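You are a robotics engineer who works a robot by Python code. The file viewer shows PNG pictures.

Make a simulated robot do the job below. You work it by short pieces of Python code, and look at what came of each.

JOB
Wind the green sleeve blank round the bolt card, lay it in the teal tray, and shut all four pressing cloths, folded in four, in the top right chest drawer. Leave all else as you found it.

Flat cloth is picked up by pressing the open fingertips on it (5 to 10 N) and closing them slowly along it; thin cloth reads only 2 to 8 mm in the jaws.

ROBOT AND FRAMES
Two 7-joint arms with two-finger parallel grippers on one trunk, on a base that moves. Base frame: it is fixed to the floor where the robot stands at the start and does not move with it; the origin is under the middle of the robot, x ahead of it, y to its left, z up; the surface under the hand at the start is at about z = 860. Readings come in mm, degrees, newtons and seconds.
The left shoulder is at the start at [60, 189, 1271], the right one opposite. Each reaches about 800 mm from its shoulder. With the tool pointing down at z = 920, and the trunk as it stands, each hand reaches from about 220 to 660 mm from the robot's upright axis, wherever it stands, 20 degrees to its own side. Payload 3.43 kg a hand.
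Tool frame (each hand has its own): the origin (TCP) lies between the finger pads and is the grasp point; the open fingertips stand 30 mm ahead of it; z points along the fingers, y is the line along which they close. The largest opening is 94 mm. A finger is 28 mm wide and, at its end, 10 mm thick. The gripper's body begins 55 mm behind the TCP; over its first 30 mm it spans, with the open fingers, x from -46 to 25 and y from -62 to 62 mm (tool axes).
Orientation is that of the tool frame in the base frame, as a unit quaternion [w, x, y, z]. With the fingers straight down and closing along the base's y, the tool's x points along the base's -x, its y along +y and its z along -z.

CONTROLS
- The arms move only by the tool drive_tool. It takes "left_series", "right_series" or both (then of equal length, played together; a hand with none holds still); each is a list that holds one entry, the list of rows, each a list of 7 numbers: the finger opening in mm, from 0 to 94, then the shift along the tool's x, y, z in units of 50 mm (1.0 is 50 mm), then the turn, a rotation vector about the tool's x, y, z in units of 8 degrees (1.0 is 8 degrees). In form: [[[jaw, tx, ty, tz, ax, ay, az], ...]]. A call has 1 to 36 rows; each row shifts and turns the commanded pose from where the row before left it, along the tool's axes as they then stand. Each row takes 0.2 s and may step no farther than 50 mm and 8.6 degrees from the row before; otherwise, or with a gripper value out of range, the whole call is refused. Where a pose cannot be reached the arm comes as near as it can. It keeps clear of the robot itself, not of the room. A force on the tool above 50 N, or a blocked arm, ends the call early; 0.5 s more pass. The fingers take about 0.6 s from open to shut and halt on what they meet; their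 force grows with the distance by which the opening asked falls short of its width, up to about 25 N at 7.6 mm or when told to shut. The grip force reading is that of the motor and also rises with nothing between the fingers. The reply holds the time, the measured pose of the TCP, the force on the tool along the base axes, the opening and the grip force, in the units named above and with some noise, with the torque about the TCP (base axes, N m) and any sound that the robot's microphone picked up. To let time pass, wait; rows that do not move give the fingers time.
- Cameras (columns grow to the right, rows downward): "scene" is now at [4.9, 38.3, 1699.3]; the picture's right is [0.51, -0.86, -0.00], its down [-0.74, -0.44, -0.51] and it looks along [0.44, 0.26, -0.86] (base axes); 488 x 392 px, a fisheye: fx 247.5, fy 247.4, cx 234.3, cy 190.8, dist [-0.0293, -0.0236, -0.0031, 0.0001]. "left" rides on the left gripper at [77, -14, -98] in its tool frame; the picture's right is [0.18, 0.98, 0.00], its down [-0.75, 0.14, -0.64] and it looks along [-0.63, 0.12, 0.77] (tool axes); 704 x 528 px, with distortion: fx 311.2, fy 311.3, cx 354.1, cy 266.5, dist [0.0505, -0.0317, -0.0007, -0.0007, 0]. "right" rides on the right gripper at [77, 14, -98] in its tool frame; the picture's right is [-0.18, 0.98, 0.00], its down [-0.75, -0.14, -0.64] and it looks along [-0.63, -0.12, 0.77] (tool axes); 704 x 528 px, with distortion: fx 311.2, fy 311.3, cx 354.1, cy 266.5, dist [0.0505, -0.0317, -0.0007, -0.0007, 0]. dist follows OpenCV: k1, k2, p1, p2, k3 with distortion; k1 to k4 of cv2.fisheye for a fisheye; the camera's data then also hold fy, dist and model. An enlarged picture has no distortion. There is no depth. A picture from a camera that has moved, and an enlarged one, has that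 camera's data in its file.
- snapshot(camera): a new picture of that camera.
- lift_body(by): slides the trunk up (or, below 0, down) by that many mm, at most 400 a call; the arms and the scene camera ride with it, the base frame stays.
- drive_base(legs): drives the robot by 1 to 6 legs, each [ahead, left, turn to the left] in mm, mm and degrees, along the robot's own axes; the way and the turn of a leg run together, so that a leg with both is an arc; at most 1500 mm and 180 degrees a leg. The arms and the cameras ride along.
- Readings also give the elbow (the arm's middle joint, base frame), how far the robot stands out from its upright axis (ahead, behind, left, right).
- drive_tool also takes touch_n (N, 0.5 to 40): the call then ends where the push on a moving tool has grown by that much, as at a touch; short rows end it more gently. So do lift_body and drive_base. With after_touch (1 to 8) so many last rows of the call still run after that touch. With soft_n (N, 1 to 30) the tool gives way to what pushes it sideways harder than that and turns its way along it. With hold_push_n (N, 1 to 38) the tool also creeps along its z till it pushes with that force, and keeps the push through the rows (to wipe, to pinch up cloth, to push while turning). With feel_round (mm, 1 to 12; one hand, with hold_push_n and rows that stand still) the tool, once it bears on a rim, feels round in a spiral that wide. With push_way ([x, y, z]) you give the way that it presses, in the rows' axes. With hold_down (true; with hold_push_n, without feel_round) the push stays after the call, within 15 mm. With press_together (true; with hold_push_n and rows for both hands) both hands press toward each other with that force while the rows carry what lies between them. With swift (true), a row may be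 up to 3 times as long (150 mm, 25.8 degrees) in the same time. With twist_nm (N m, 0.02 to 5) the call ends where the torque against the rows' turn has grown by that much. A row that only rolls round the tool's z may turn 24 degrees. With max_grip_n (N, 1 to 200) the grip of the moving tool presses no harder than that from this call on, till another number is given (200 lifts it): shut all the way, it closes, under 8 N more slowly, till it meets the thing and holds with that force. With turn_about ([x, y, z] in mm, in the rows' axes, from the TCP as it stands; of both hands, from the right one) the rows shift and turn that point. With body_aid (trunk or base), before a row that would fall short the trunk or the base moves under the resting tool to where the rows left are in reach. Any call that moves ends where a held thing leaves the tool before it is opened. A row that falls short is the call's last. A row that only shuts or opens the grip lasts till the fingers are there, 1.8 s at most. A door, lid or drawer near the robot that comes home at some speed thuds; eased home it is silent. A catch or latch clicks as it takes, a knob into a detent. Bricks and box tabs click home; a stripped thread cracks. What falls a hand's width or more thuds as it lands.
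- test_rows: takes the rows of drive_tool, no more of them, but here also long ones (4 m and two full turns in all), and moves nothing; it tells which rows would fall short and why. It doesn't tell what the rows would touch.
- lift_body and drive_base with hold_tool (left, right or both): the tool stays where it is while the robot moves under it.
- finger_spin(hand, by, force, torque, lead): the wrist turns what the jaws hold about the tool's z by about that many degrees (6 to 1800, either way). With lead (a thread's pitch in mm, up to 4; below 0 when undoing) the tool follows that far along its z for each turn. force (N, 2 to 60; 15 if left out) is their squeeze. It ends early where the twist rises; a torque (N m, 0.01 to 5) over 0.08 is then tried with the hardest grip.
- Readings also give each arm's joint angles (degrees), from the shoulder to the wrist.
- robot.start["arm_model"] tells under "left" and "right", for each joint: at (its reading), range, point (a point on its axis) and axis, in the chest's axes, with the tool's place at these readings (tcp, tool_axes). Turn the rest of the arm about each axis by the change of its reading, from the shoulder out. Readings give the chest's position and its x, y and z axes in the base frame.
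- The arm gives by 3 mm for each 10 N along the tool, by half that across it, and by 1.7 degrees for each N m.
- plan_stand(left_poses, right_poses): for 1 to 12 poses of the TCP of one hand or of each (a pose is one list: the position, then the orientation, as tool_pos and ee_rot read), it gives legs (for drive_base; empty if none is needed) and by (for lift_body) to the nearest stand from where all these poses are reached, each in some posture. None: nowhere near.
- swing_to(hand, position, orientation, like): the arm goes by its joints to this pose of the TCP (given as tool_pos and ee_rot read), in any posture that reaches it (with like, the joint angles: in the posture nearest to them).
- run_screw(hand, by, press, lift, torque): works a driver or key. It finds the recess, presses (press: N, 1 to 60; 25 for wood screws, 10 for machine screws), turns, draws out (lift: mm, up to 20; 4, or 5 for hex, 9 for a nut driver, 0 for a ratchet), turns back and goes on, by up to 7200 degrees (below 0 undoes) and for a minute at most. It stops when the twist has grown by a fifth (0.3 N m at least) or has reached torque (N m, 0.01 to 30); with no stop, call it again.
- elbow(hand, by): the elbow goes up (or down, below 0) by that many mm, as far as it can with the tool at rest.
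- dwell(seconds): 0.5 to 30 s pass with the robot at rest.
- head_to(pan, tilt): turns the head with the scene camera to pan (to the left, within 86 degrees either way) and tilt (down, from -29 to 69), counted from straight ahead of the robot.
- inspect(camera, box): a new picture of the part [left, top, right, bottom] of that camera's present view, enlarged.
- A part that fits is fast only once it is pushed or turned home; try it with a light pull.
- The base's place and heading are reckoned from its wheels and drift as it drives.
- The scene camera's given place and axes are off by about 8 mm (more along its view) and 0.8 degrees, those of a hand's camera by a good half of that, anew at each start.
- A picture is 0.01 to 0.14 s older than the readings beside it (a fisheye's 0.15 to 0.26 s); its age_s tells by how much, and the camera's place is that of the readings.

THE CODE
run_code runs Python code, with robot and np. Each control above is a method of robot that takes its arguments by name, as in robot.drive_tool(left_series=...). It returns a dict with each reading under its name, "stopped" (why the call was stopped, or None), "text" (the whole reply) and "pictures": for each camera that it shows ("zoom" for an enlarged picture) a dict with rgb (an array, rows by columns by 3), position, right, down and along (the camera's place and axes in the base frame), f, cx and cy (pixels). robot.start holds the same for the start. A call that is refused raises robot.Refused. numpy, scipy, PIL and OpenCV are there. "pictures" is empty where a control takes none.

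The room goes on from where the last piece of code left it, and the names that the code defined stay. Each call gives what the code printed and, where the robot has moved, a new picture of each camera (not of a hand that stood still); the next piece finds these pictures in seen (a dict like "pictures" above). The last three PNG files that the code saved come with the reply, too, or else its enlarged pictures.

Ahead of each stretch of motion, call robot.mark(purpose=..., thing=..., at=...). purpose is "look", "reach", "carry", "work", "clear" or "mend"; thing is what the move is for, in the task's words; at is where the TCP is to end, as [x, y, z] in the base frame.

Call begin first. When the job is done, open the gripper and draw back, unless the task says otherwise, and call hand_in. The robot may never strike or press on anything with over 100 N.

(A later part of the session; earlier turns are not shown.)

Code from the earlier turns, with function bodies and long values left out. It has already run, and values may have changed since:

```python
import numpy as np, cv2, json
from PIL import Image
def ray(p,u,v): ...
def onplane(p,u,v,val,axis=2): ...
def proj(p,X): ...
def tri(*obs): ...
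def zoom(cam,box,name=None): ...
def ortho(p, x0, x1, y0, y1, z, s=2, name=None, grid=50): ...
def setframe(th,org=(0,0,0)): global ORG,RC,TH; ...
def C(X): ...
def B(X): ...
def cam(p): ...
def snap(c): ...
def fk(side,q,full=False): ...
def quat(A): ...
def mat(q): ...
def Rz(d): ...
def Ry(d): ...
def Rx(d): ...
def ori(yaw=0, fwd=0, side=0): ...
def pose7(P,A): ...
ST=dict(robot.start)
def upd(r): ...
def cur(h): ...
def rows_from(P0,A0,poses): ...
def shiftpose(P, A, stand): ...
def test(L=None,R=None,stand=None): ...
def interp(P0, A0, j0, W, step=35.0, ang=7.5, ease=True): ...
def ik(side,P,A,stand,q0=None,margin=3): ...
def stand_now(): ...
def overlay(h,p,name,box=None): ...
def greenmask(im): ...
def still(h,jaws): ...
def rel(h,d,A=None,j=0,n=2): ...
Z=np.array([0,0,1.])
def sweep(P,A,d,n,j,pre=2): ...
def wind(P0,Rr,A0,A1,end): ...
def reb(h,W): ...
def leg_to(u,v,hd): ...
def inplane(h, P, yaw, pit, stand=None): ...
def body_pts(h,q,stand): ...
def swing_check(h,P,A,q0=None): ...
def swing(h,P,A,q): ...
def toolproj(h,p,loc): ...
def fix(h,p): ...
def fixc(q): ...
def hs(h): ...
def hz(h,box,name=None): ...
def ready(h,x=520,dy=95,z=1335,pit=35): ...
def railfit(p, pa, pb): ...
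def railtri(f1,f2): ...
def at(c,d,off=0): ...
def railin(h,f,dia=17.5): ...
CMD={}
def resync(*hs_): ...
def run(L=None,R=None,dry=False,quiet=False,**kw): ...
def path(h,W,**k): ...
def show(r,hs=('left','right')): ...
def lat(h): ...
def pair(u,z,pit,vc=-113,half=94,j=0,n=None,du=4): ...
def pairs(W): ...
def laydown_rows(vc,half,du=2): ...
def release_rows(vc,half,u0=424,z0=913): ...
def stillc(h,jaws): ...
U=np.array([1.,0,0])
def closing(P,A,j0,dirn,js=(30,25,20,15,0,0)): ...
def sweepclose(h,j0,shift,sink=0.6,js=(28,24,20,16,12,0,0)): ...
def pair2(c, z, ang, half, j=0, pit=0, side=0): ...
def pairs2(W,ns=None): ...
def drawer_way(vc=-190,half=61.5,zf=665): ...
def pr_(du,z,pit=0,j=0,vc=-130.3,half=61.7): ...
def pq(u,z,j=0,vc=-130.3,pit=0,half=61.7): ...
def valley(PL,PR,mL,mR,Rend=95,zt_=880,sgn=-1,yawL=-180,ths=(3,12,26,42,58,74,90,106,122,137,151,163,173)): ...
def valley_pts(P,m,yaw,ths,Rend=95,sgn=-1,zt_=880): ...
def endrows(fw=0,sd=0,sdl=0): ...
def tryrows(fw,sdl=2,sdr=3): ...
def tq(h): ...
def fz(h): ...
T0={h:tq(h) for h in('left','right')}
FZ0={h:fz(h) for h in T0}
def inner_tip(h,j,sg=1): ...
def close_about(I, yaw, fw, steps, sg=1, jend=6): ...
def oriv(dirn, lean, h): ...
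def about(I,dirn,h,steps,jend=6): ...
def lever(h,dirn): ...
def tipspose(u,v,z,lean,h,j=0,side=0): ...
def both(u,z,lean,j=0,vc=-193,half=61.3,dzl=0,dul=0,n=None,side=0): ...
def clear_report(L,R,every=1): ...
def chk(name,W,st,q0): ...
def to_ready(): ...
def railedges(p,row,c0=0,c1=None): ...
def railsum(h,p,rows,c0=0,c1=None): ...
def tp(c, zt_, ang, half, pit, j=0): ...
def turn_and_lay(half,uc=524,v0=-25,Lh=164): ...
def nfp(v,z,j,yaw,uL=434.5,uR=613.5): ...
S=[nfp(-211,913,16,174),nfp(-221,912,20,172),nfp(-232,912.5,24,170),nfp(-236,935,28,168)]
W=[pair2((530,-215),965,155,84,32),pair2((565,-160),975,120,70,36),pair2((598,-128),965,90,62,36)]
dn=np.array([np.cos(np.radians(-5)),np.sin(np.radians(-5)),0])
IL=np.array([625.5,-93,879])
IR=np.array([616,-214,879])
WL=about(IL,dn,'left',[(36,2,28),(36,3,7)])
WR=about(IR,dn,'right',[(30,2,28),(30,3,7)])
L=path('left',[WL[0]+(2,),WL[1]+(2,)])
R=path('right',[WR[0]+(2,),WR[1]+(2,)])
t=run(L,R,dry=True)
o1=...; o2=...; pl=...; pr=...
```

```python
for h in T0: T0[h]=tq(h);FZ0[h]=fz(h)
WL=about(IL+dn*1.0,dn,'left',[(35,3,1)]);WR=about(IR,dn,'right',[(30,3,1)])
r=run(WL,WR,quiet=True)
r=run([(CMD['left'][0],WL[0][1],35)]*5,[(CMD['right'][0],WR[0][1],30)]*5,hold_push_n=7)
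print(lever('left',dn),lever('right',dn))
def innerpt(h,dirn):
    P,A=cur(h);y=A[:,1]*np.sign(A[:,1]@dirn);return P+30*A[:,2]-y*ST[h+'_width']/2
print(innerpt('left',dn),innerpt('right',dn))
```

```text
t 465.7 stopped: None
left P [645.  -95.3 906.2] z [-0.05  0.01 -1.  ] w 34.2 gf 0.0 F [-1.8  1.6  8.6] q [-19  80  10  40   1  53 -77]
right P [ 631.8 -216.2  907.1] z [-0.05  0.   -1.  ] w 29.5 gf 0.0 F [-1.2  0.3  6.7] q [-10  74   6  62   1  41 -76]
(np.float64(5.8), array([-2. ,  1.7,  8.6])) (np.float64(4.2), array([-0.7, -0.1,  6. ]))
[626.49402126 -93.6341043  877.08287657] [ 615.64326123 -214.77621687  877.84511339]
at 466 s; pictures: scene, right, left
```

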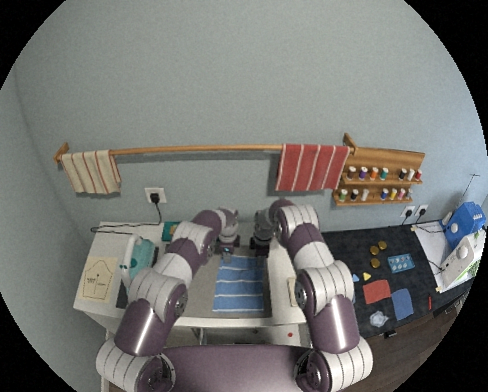

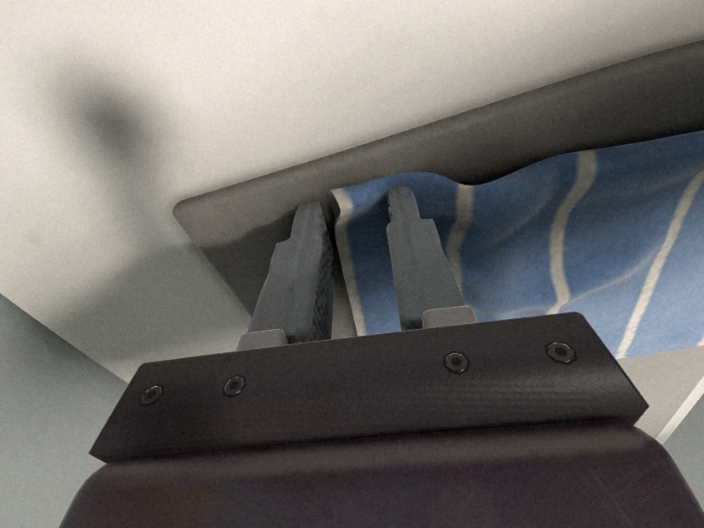

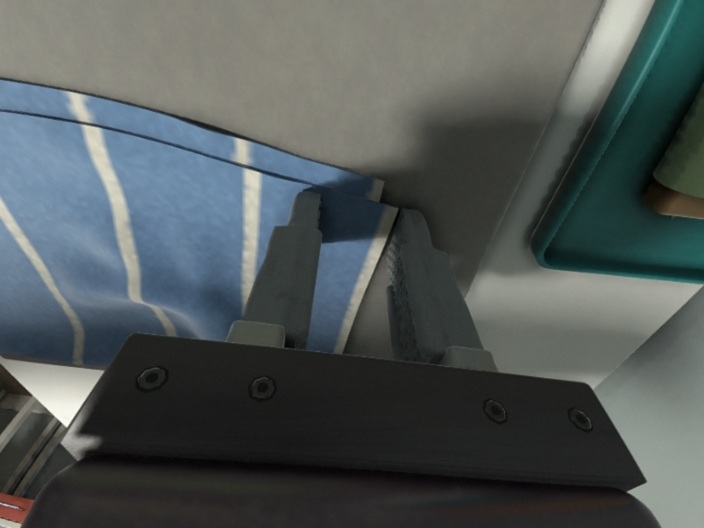

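```python
def sweep2(h,dirn,leans,js,f=None,jend=6):
    w=ST[h+'_width'];I=innerpt(h,dirn);f=f if f is not None else (fz(h)-FZ0[h])[2]
    P,A=cur(h);CMD[h]=(P-Z*0.3*f,CMD[h][1])
    n=len(js);dz=[-0.3*f*(1 if j>13 else 0.7 if j>0 else 0.45) for j in js]
    return about(I,dirn,h,list(zip(js,leans,dz)),jend=jend)
L=sweep2('left',dn,(3,3.3,3.7,4.2,4.5,4.5,4.5),(30,26,22,17,12,0,0));R=sweep2('right',dn,(3,3.3,3.7,4.2,4.5,4.5,4.5),(26,23,20,16,12,0,0))
r=run(L,R)
PL,PR=cur('left')[0],cur('right')[0];resync()
def liftrows(h,dirn):
    P,A=cur(h);return [(P+Z*4,A,0),(P+Z*20-dirn*3,oriv(dirn,2,h),0),(P+Z*42-dirn*12,oriv(dirn,0,h),0)]
r=run(liftrows('left',dn),liftrows('right',dn))
a=hz('left',[240,100,480,290],'a.png');b=hz('right',[270,100,510,290],'b.png')
```

```text
t 467.4 stopped: None
left P [633.3 -94.5 907.5] z [-0.08  0.   -1.  ] w 3.8 gf 9.7 F [ 1.9 -1.4  4.1] q [-19  77  12  43   2  52 -78]
right P [ 622.6 -215.   907.8] z [-0.08  0.01 -1.  ] w 9.2 gf 24.9 F [0.7 1.2 3.2] q [-10  73   7  64   2  41 -77]
t 468.6 stopped: None
left P [620.8 -92.9 946.3] z [-0.  0. -1.] w 2.8 gf 6.8 F [ 0.3  0.1 -0.1] q [-20  62  20  56   0  42 -76]
right P [ 609.6 -213.7  947.4] z [-0.01 -0.01 -1.  ] w 9.2 gf 24.6 F [-0.8  0.6 -1. ] q [-11  61  11  75   0  34 -73]
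at 469 s; pictures: scene, right, left, a.png, b.png
```

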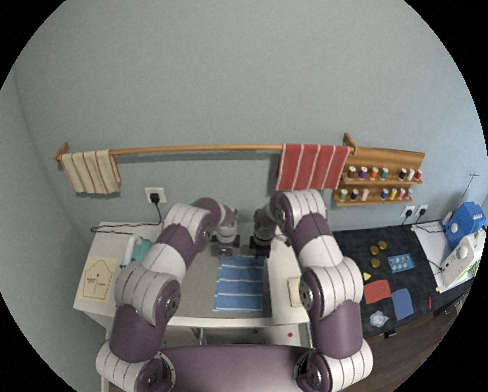

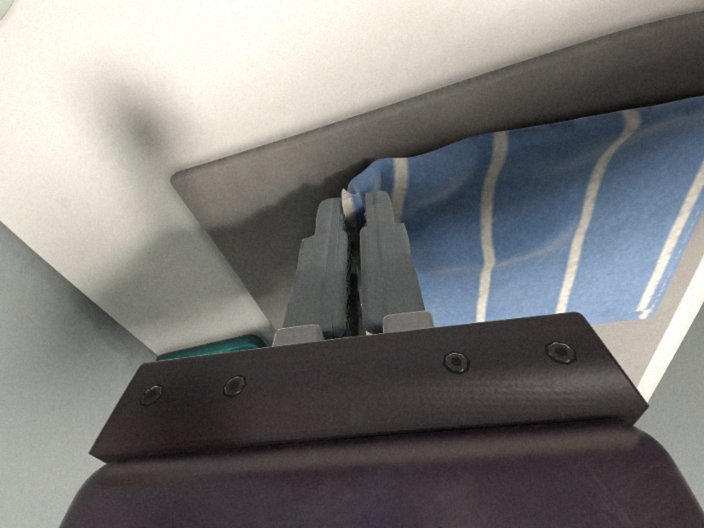

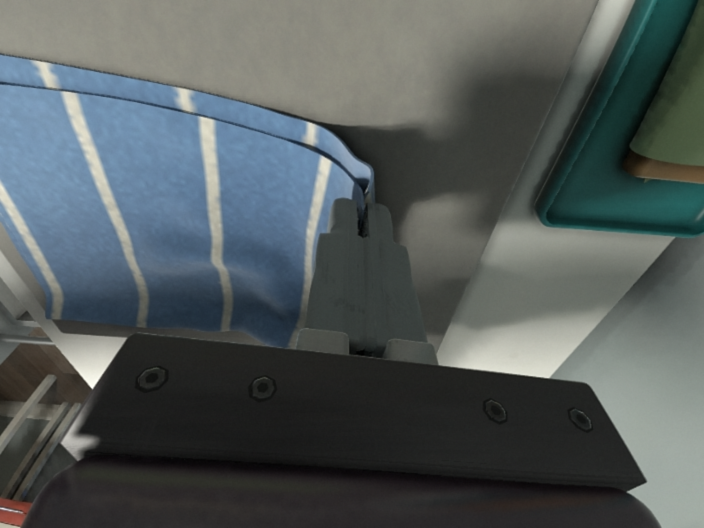

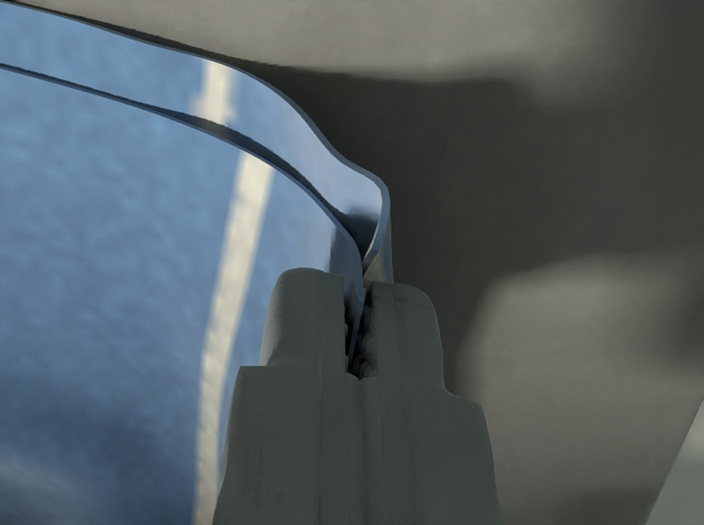

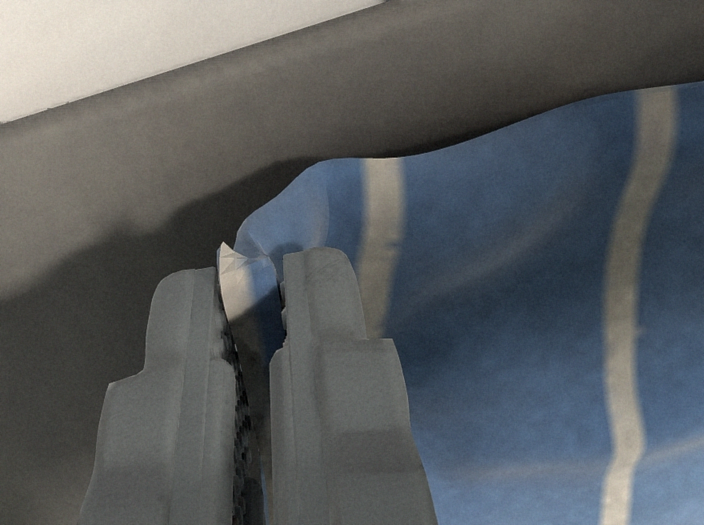

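```python
robot.mark(purpose='work',thing='blue pressing cloth',at=list(B([438,-136,920])))
def arcrows(m,R0,R1,v0,v1,a0,a1,h,ths,th0=24):
    W=[]
    for th in ths:
        s=(th-th0)/(173-th0);R_=R0+(R1-R0)*s;s2=min(1,s*1.15)
        W.append((np.array([m+R_*np.cos(np.radians(th)),v0+(v1-v0)*s2,910+R_*np.sin(np.radians(th))]),Rz(a0+(a1-a0)*s2)@ori(-90 if h=='left' else 90),0))
    return W
pL=(536,92,96,-93,-76,-5,0,'left');pR=(533,86,94,-213.7,-197.5,-5,0,'right')
r=run(arcrows(*pL,(37,50,62)),arcrows(*pR,(37,50,62)),quiet=True)
r=upd(robot.drive_base(legs=[[-88,7,0]]));resync();show(r);print(stand_now())
L,R=arcrows(*pL,(130,142,154,164,173)),arcrows(*pR,(130,142,154,164,173))
t=run(L,R,dry=True)
if 'every row' in t:
    r=run(L,R)
    pl=hs('left');pr=hs('right')
    o1=ortho(pl,380,580,-240,-20,883,2.4,None,20);o2=ortho(pr,380,580,-240,-20,883,2.4,None,20)
    Image.fromarray(np.hstack([o1,o2])).save('c.png')
```

```text
t 471.5 stopped: None
left P [489.1 -81.3 992.7] z [-0.01  0.   -1.  ] w 2.8 gf 6.8 F [ 0.1 -0.3 -0.1] q [-20  46  26  70   0  38 -74]
right P [ 483.9 -202.2  987.7] z [ 0.  0. -1.] w 9.2 gf 24.9 F [-0.1  0.4 -0.8] q [-12  49  14  87   0  30 -74]
(np.float64(-14.1), np.float64(-115.3), np.float64(0.7), 1266.3)
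5 rows: every row is in reach
t 473.3 stopped: None
left P [441.1 -75.7 921.1] z [ 0.  0. -1.] w 2.8 gf 6.7 F [ 0.3 -0.2  0.3] q [-22  48  33  75   0  24 -68]
right P [ 440.1 -197.6  921.4] z [ 0.  0. -1.] w 9.2 gf 25.2 F [-0.5  0.8 -0.3] q [-14  53  20  90   1  17 -76]
at 473 s; pictures: scene, right, left, c.png
```

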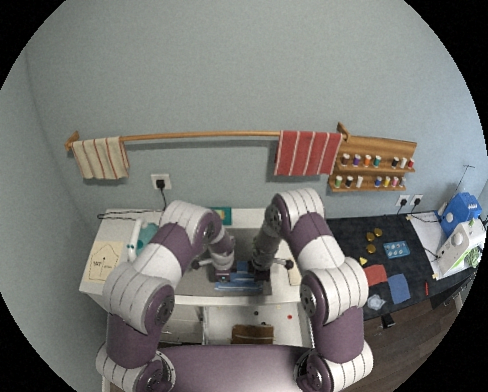

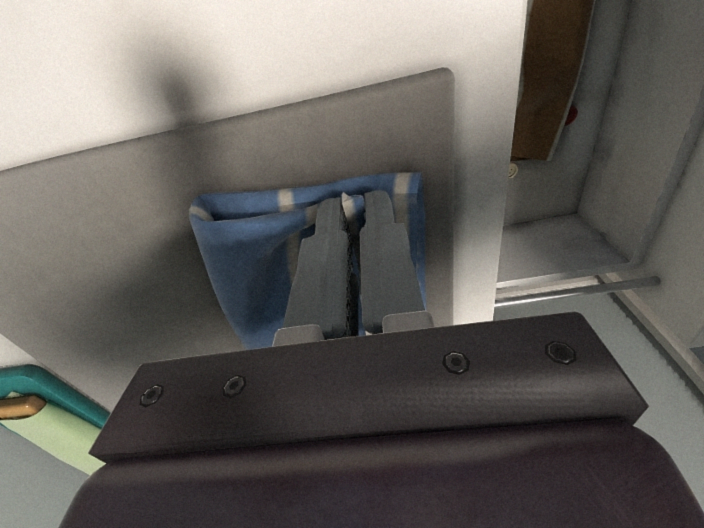

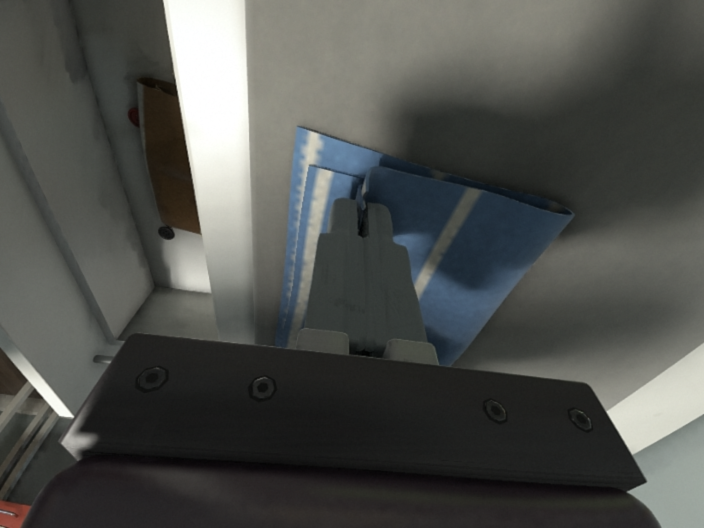

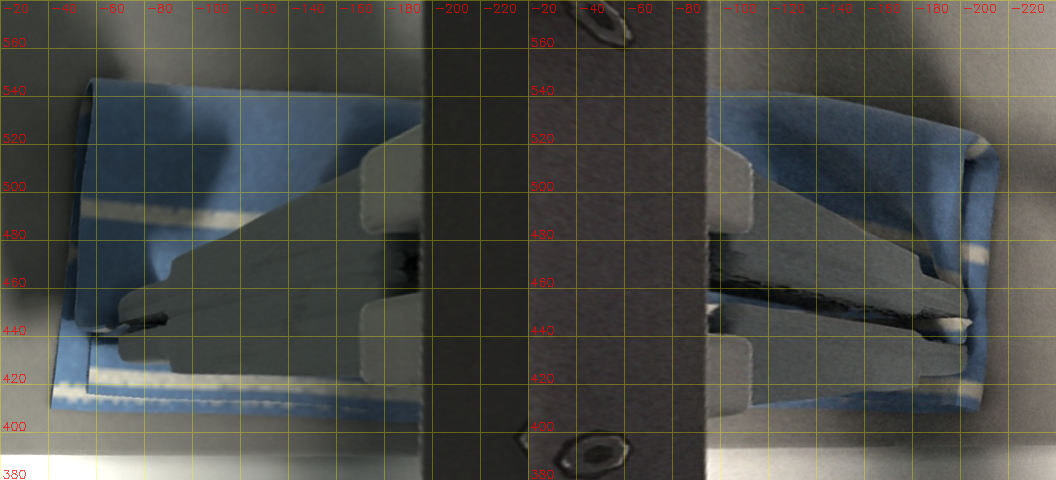

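```python
robot.mark(purpose='reach',thing='blue pressing cloth',at=list(B([425,-197,908])))
dm=-U
IR=np.array([438,-197,880.])
R=about(IR+U*4,dm,'right',[(12,2,10)])+about(IR+U*1.5,dm,'right',[(24,4,9)])+about(IR,dm,'right',[(32,5.2,8),(32,5.2,5),(32,5.2,2)])
L=interp(*CMD['left'],0,[([433,-76,921],ori(-90),0,3),([433,-76,921],ori(-90),0,2)])
print(R[-1][1].round(2))
t=run(L,R,dry=True)
```

```text
[[ 0.    1.    0.09]
 [ 1.   -0.    0.  ]
 [ 0.    0.09 -1.  ]]
5 rows: every row is in reach
at 473 s; pictures: scene
```

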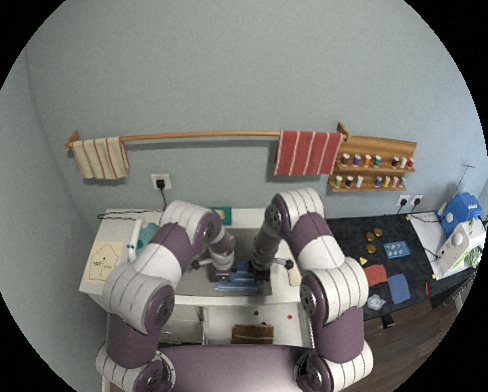

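```python
def oriv(dirn,lean,h):
    s=1 if dirn[0]>=0 else -1;d=np.array(dirn)*s
    return Rz(np.degrees(np.arctan2(d[1],d[0])))@ori(-90 if h=='left' else 90,-lean*s)
R=about(IR+U*4,dm,'right',[(12,2,10)])+about(IR+U*1.5,dm,'right',[(24,4,9)])+about(IR,dm,'right',[(32,5.2,8),(32,5.2,5),(32,5.2,2)])
print(R[-1][0].round(1),R[-1][1].round(2))
t=run(L,R,dry=True)
if 'every row' in t:
    r=run(L,R)
    T0['right']=tq('right');FZ0['right']=fz('right')
    r=run(None,[(CMD['right'][0],R[-1][1],32)]*6,hold_push_n=8)
    print(lever('right',dm),innerpt('right',dm))
    b=hz('right',[290,130,470,270],'b.png')
```

```text
[ 419.3 -197.   910.4] [[-0.   -1.    0.09]
 [-1.    0.    0.  ]
 [-0.   -0.09 -1.  ]]
5 rows: every row is in reach
t 474.6 stopped: None
left P [433.4 -76.4 920.8] z [ 0.  0. -1.] w 2.8 gf 7.2 F [0.2 0.1 0. ] q [-22  47  34  76   0  22 -68]
right P [ 419.3 -196.8  910.4] z [ 0.09 -0.   -1.  ] w 32.2 gf 0.1 F [-0.6  0.3  0.3] q [-16  48  28  93 -16   6 -58]
t 476.1 stopped: None
right P [ 419.7 -196.6  908.2] z [ 0.09 -0.   -1.  ] w 32.2 gf 0.1 F [-1.8  0.3  8. ] q [-16  49  28  93 -16   6 -58]
(np.float64(1.5), array([-1.1, -0.1,  7.7])) [ 438.37286466 -196.75276769  879.72744915]
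at 476 s; pictures: scene, right, left, b.png
```

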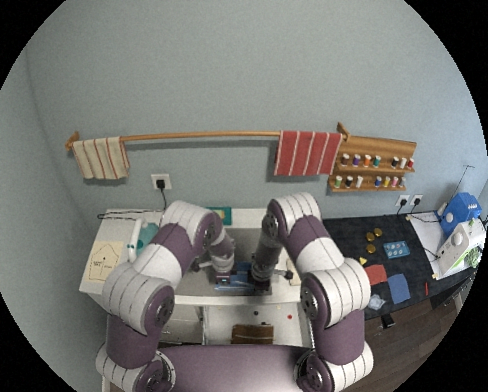

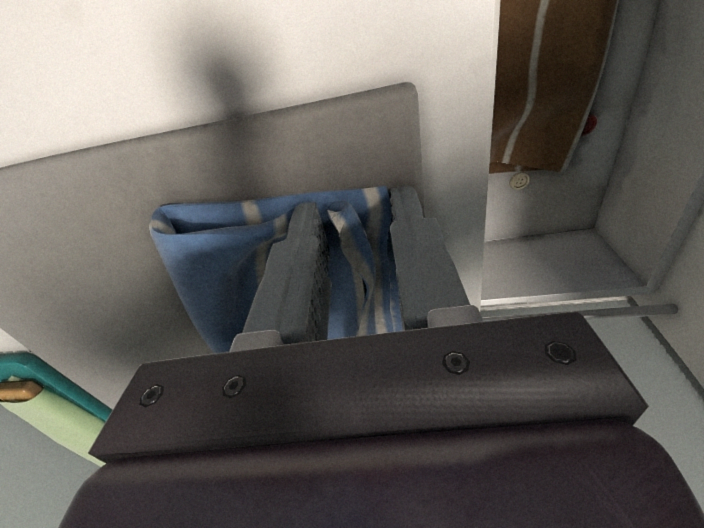

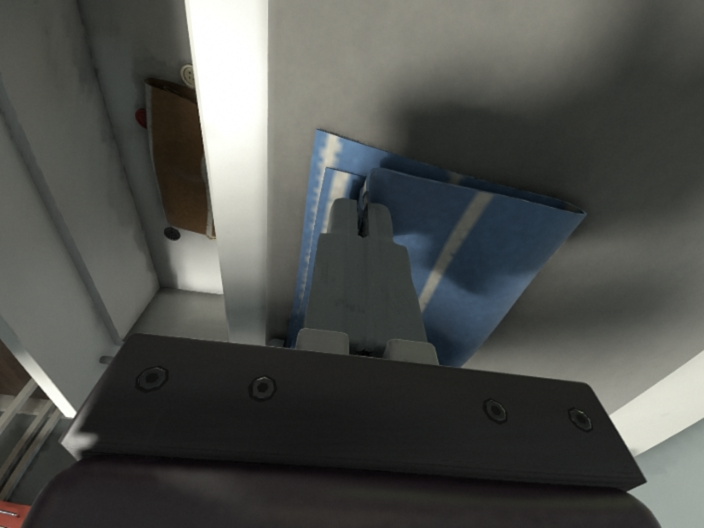

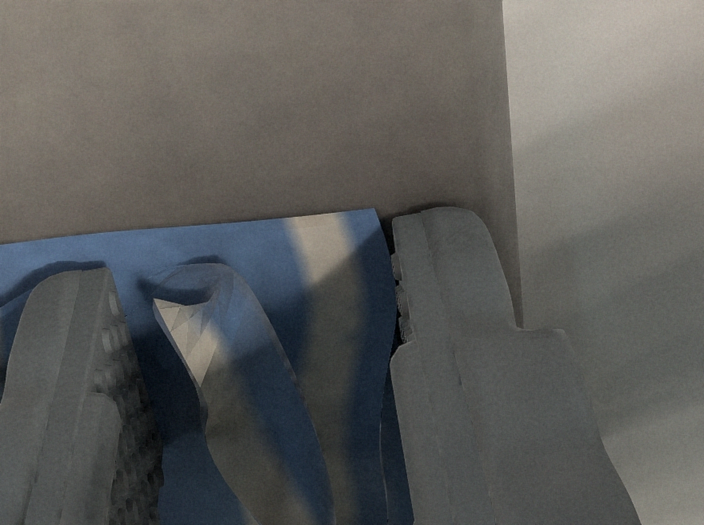

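```python
R=sweep2('right',dm,(5.3,5.8,6.5,7,7.5,7.5,7.5),(28,24,20,16,12,0,0),jend=8)
r=run(None,R)
b=hz('right',[290,130,470,270],'b.png')
P,A=cur('right');resync('right')
r=run(None,[(P+Z*4,A,0),(P+np.array([3,2,22]),oriv(dm,4,'right'),0),(P+np.array([8,6,48]),ori(90),0)])
a=hz('left',[260,100,460,300],'a.png');c=hz('right',[270,120,470,280],'c.png')
```

```text
t 477.8 stopped: None
right P [ 430.1 -196.4  908.8] z [ 0.13  0.   -0.99] w 9.0 gf 24.8 F [-4.1  0.5  5.4] q [-16  46  33  89 -22   5 -53]
t 478.9 stopped: None
right P [ 438.7 -190.6  955.5] z [ 0.  0. -1.] w 8.0 gf 24.0 F [-0.6  0.4 -0.6] q [-15  50  15  96   1  19 -75]
at 479 s; pictures: scene, right, b.png, a.png, c.png
```

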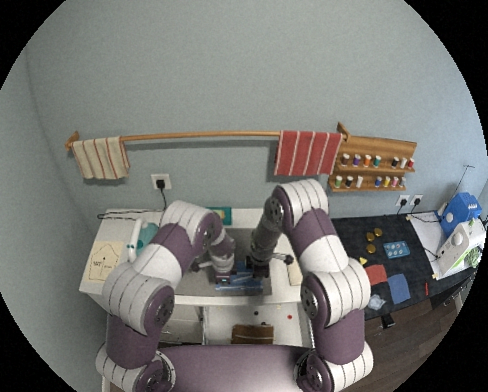

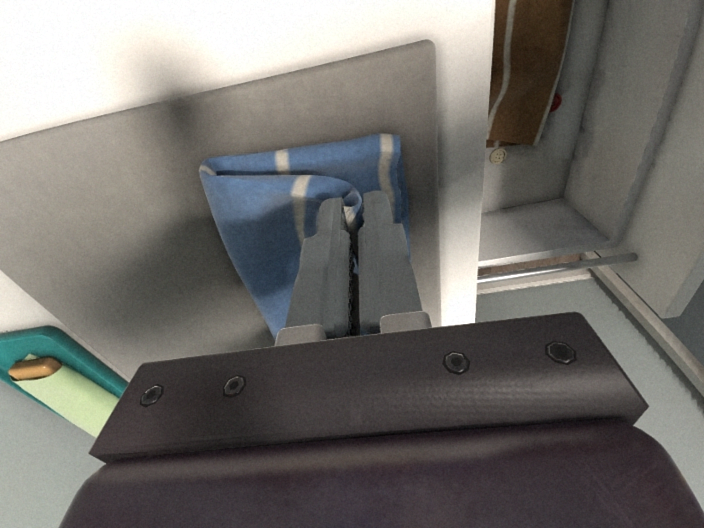

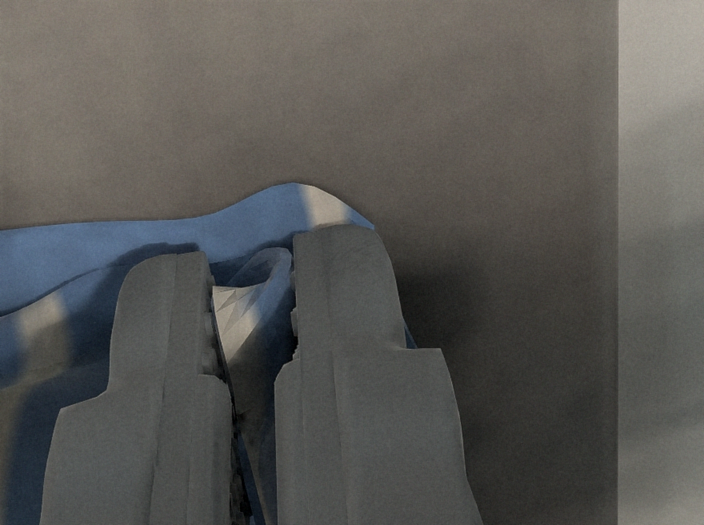

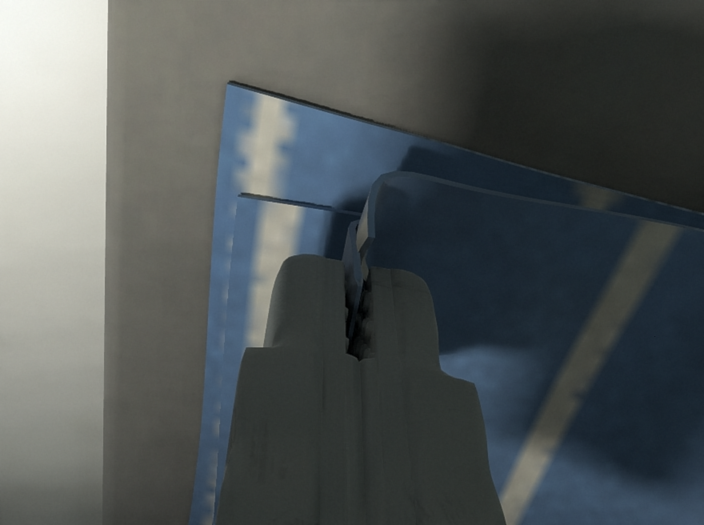

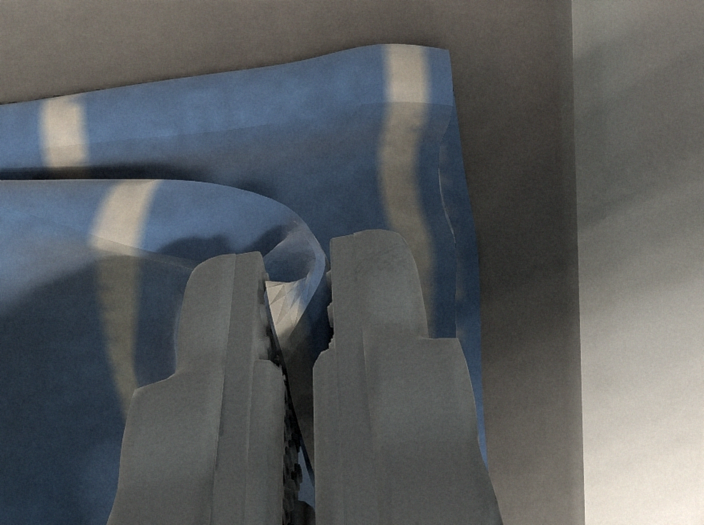

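```python
pr=hs('right');pl=hs('left')
o1=ortho(pl,380,480,-120,-20,878,5,None,10);o2=ortho(pr,380,480,-240,-140,878,5,None,10)
Image.fromarray(np.hstack([o1,o2])).save('c.png')
```

```text
at 479 s; pictures: c.png
```

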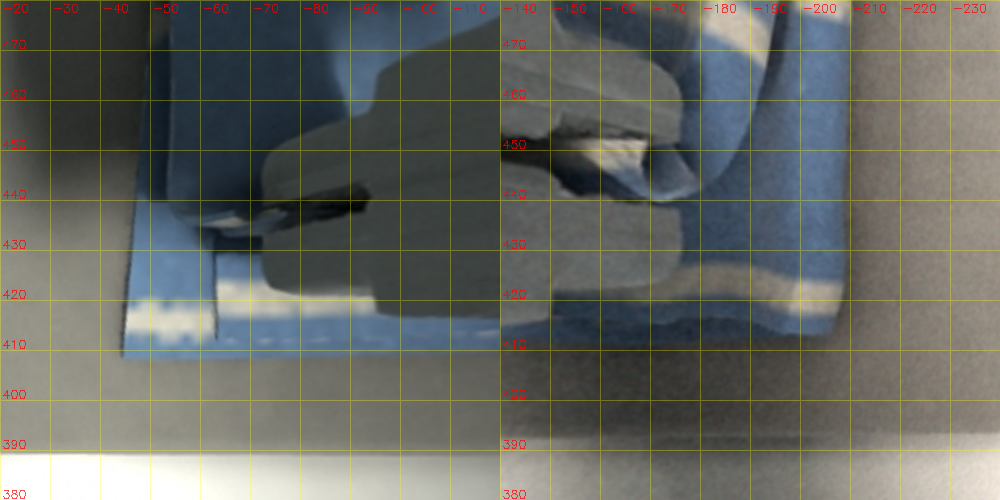

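```python
robot.mark(purpose='carry',thing='blue pressing cloth',at=list(B([228,-193,925])))
def sp(u,z,vc,half,n,dl=0): return ([u,vc+half,z+dl],ori(-90),0,n),([u,vc-half,z],ori(90),0,n)
W=[sp(448,975,-134,59.5,2,-8),sp(470,1020,-135,60.3,2),sp(465,1075,-136,60.3,2),sp(445,1125,-137,60.3,2),sp(432,1160,-138,60.3,2)]
L,R=pairs(W)
t=run(L,R,dry=True)
if 'every row' in t:
    r=run(L,R)
    p=cam(zoom('scene',[190,215,290,310],'b.png'))
```

```text
10 rows: every row is in reach
t 481.4 stopped: None
left P [ 431.5  -77.8 1160. ] z [ 0.  0. -1.] w 2.8 gf 6.9 F [0.2 0.1 0.1] q [-23  19  23  88   0  50 -68]
right P [ 431.3 -199.3 1158.8] z [ 0.  0. -1.] w 8.0 gf 24.3 F [-0.6  0.5 -0.7] q [-14  24   6 104   0  45 -76]
at 482 s; pictures: scene, right, left, b.png
```

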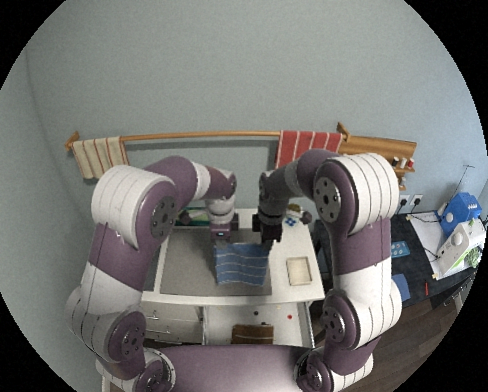

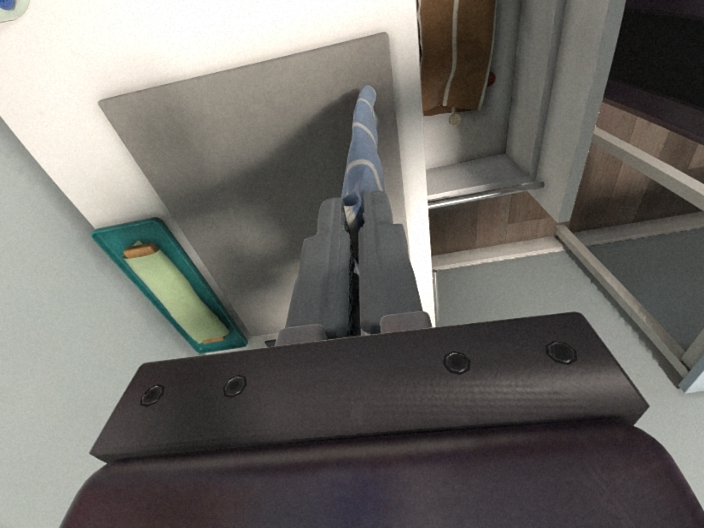

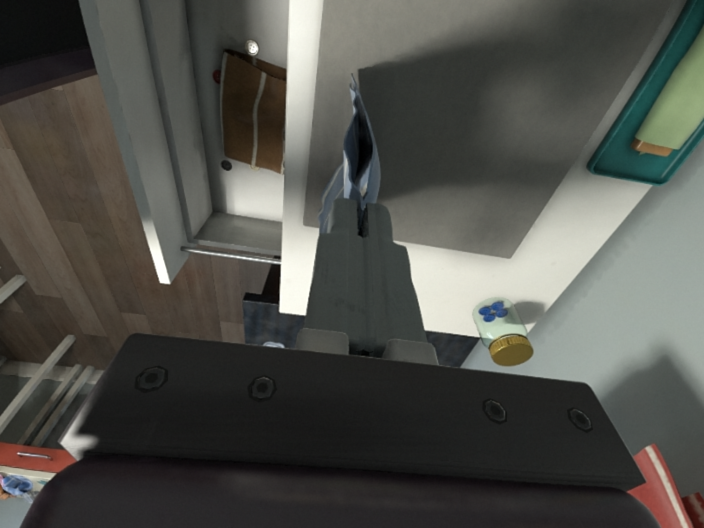

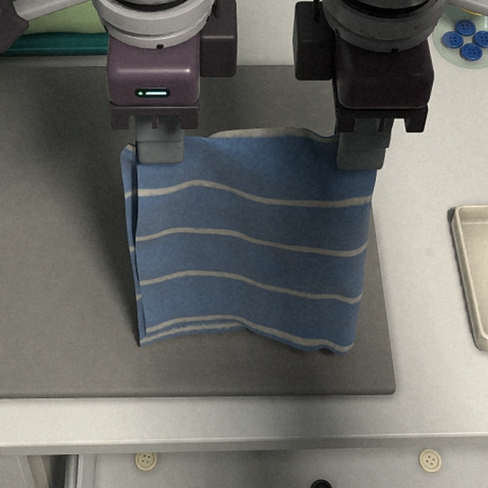

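```python
r=upd(robot.drive_base(legs=[[-200,-52,0]]));resync();show(r);print(stand_now())
pl=hs('left');pr=hs('right')
o1=ortho(pl,120,400,-340,-40,675,1.8,None,20);o2=ortho(pr,120,400,-340,-40,675,1.8,None,20)
Image.fromarray(np.hstack([o1,o2])).save('c.png')
p=cam(zoom('scene',[165,220,305,330],'b.png'))
```

```text
t 484.2 stopped: None
left P [ 227.8 -132.5 1160.5] z [ 0.  0. -1.] w 2.8 gf 6.6 F [ 0.5 -0.   0. ] q [-23  19  23  88   0  50 -68]
right P [ 227.8 -253.3 1160. ] z [ 0.  0. -1.] w 8.0 gf 23.9 F [-0.2  0.6 -0.8] q [-14  24   6 104   0  45 -76]
(np.float64(-213.9), np.float64(-166.5), np.float64(0.3), 1266.2)
at 486 s; pictures: scene, right, left, c.png, b.png
```

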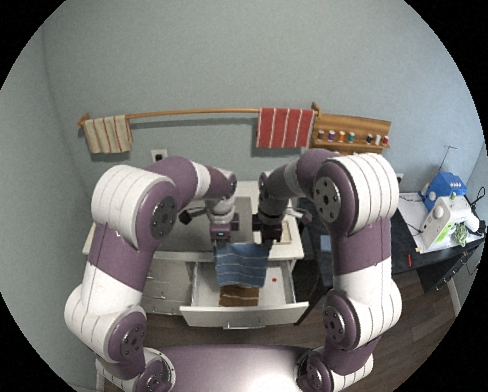

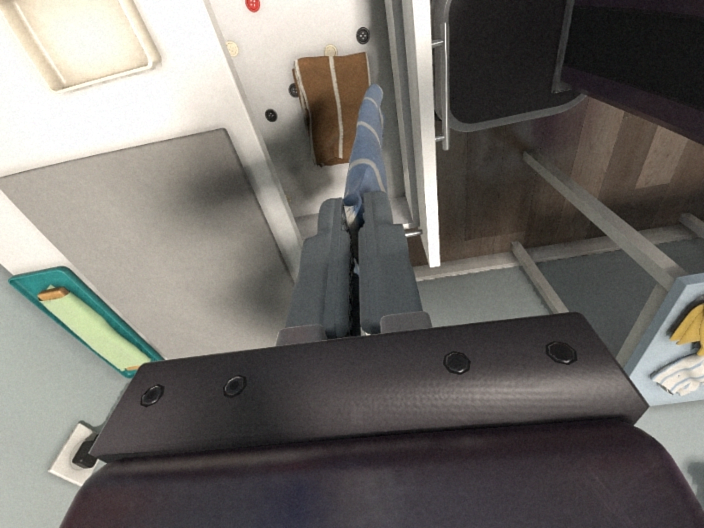

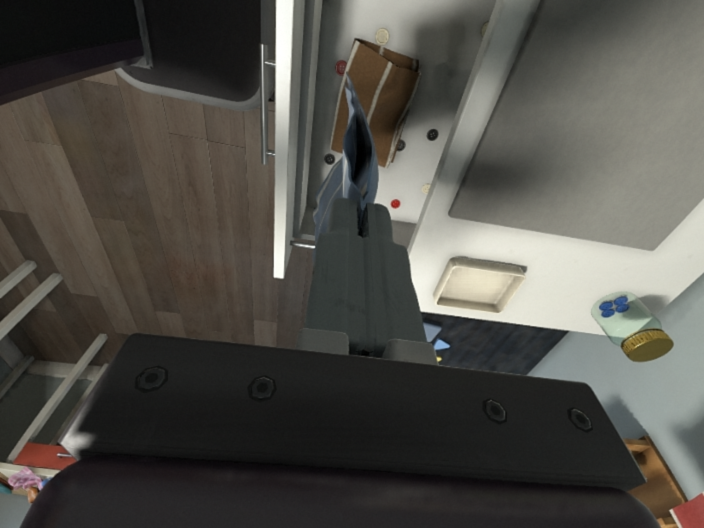

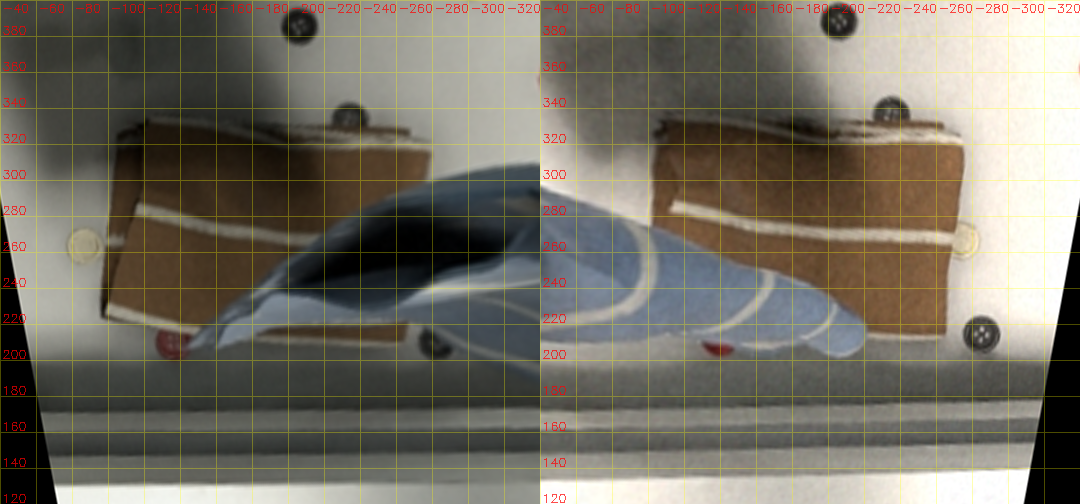

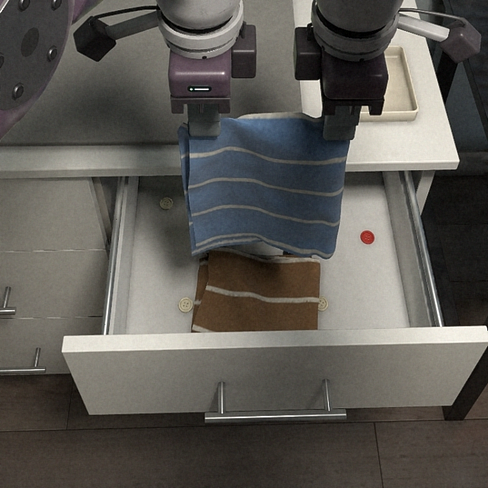

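```python
print('free corners',tri((pl,353,75),(p,192,255)),tri((pr,372,88),(p,332,258)))
def tipsin(u,v,z,lean,h,j=0,k=1.0):
    # lean partly in the arm's plane (k=1: wholly), to keep the wrist from spinning
    st=stand_now();sh=np.array([st[0]+58,st[1]+(189 if h=='left' else -189)]);a_=np.degrees(np.arctan2(v-sh[1],u-sh[0]))*k
    A=Rz(a_)@ori((-90 if h=='left' else 90)-a_,lean);return (np.array([u,v,z],float)-30*A[:,2],A,j)
def bothin(u,z,lean,j=0,vc=-193,half=62,n=None,k=1.0,dul=0,dzl=0):
    a=tipsin(u+dul,vc+half,z+dzl,lean,'left',j,k);b=tipsin(u,vc-half,z,lean,'right',j,k)
    return (a+(n,),b+(n,)) if n else (a,b)
PANEL,EDGE,VL,VR=156,351,0,-392
W1=[bothin(222,1010,0,n=3),bothin(213,905,0,n=3),bothin(216,882,0,n=2),bothin(240,856,5,n=2),bothin(280,820,13,n=3),bothin(319,787,22,n=3)]
L1_,R1_=pairs(W1)
W2=[bothin(305,773,17),bothin(281,763,10),bothin(257,743,3),bothin(241,717,-2),bothin(232,696,-6)]
L2_,R2_=[w[0] for w in W2],[w[1] for w in W2]
clear_report(L1_,R1_);clear_report(L2_,R2_)
print(test(L1_+L2_,R1_+R2_))
```

```text
free corners (array([ 223.4, -106.5,  885.7]), [4.9, 4.9]) (array([ 212. , -261.6,  903.7]), [3.0, 3.0])
left clear panel,top,rails [ 66.  11. 115.] q [-22  22  26  88   0  44 -68] [-22  50  36  75   0  17 -68] [-18  69  35  58  -1  -4 -71] J6 min -4
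right clear panel,top,rails [ 65.  13. 122.] q [-15  28   9 105   0  39 -75] [-14  56  19  92   0  10 -75] [-12  74  20  74   0 -11 -78] J6 min -11
left clear panel,top,rails [22. 10. 35.] q [-19  77  20  66  -7  -1 -65] [-21  84  16  61   0  16 -70] [-22  99   9  47   0  31 -69] J6 min -1
right clear panel,top,rails [23. 11. 40.] q [-12  78  17  74   0  -5 -78] [-13  84  13  69   0  11 -76] [-14  97   8  56   0  25 -75] J6 min -5
every row is in reach
at 486 s; pictures: scene
```

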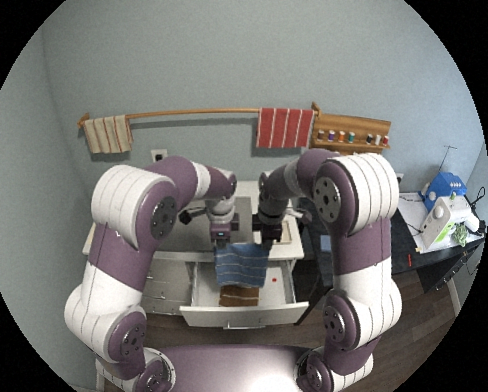

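```python
r=run(L1_,R1_)
pl=hs('left');pr=hs('right')
o1=ortho(pl,150,380,-320,-70,680,2.2,None,20);o2=ortho(pr,150,380,-320,-70,680,2.2,None,20)
Image.fromarray(np.hstack([o1,o2])).save('c.png')
```

```text
t 490.0 stopped: None
left P [ 309.7 -127.3  813.9] z [ 0.36 -0.12 -0.93] w 2.8 gf 6.5 F [0.4 0.  0.1] q [-19  70  31  62   0  -6 -72]
right P [ 309.6 -257.4  814.2] z [ 0.36  0.08 -0.93] w 8.0 gf 23.8 F [-1.2 -1.4 -0.5] q [-11  73  22  75   0 -11 -79]
at 490 s; pictures: scene, right, left, c.png
```

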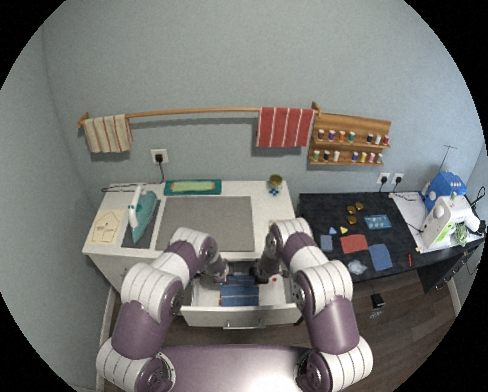

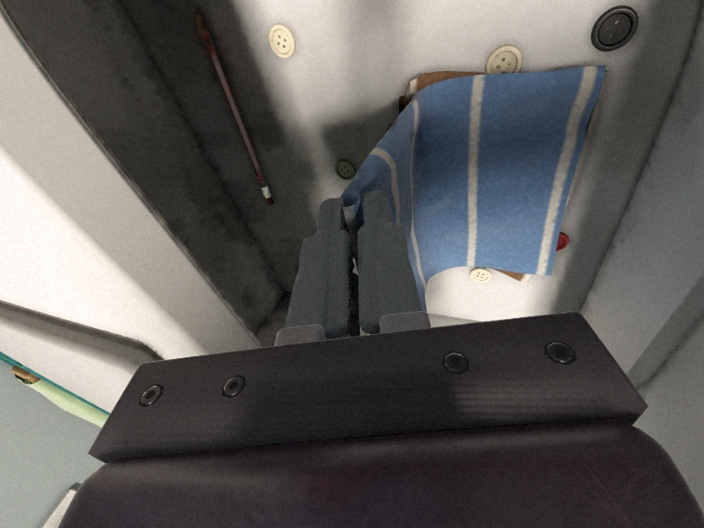

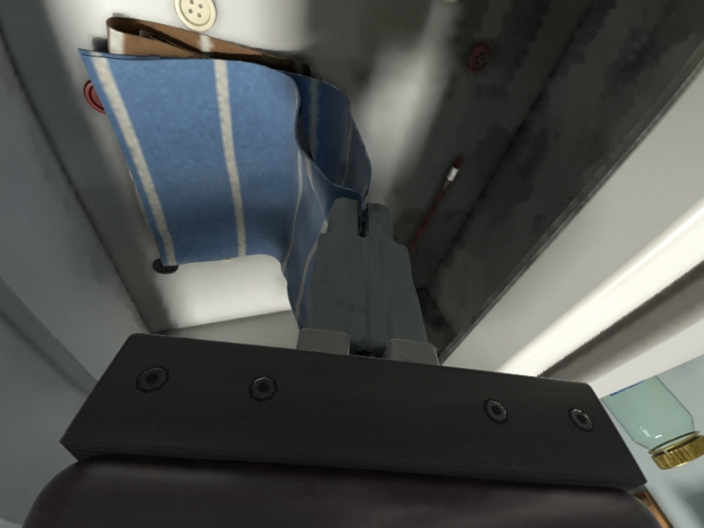

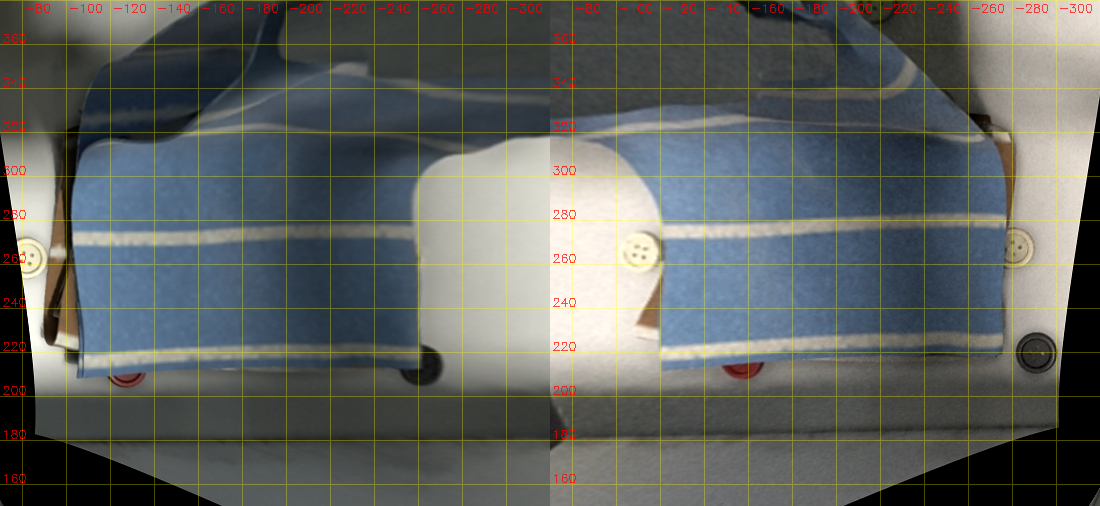

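```python
robot.mark(purpose='work',thing='blue pressing cloth',at=list(B([244,-193,725])))
W2=[bothin(316,778,19,half=61.6),bothin(303,769,15,half=61.6),bothin(284,758,9,half=61.6,dul=-1),bothin(265,740,3,half=61.6,dul=-2),bothin(251,716,-2,half=61.6,dul=-3),bothin(244,695,-5,half=61.6,dul=-4)]
L,R=[w[0] for w in W2],[w[1] for w in W2]
clear_report(L,R)
r=run(L,R)
pl=hs('left');pr=hs('right')
o1=ortho(pl,150,380,-320,-70,678,2.2,None,20);o2=ortho(pr,150,380,-320,-70,678,2.2,None,20)
Image.fromarray(np.hstack([o1,o2])).save('c.png')
```

```text
left clear panel,top,rails [29.  2. 35.] q [-18  74  25  63  -4  -1 -68] [-20  83  20  56   0  18 -70] [-21  98  12  44   0  31 -69] J6 min -1
right clear panel,top,rails [33.  3. 40.] q [-12  75  20  72   0  -6 -78] [-13  83  15  65   0  13 -76] [-14  97   9  53   0  26 -76] J6 min -6
t 492.4 stopped: None
left P [ 244.1 -132.1  724.2] z [-0.08  0.03 -1.  ] w 2.8 gf 7.2 F [ 0.1 -0.   0. ] q [-22  96  15  42   0  32 -68]
right P [ 249.7 -254.3  725. ] z [-0.08 -0.02 -1.  ] w 8.0 gf 24.3 F [-0.2  0.9 -0.9] q [-13  96   9  54   0  25 -76]
at 492 s; pictures: scene, right, left, c.png
```

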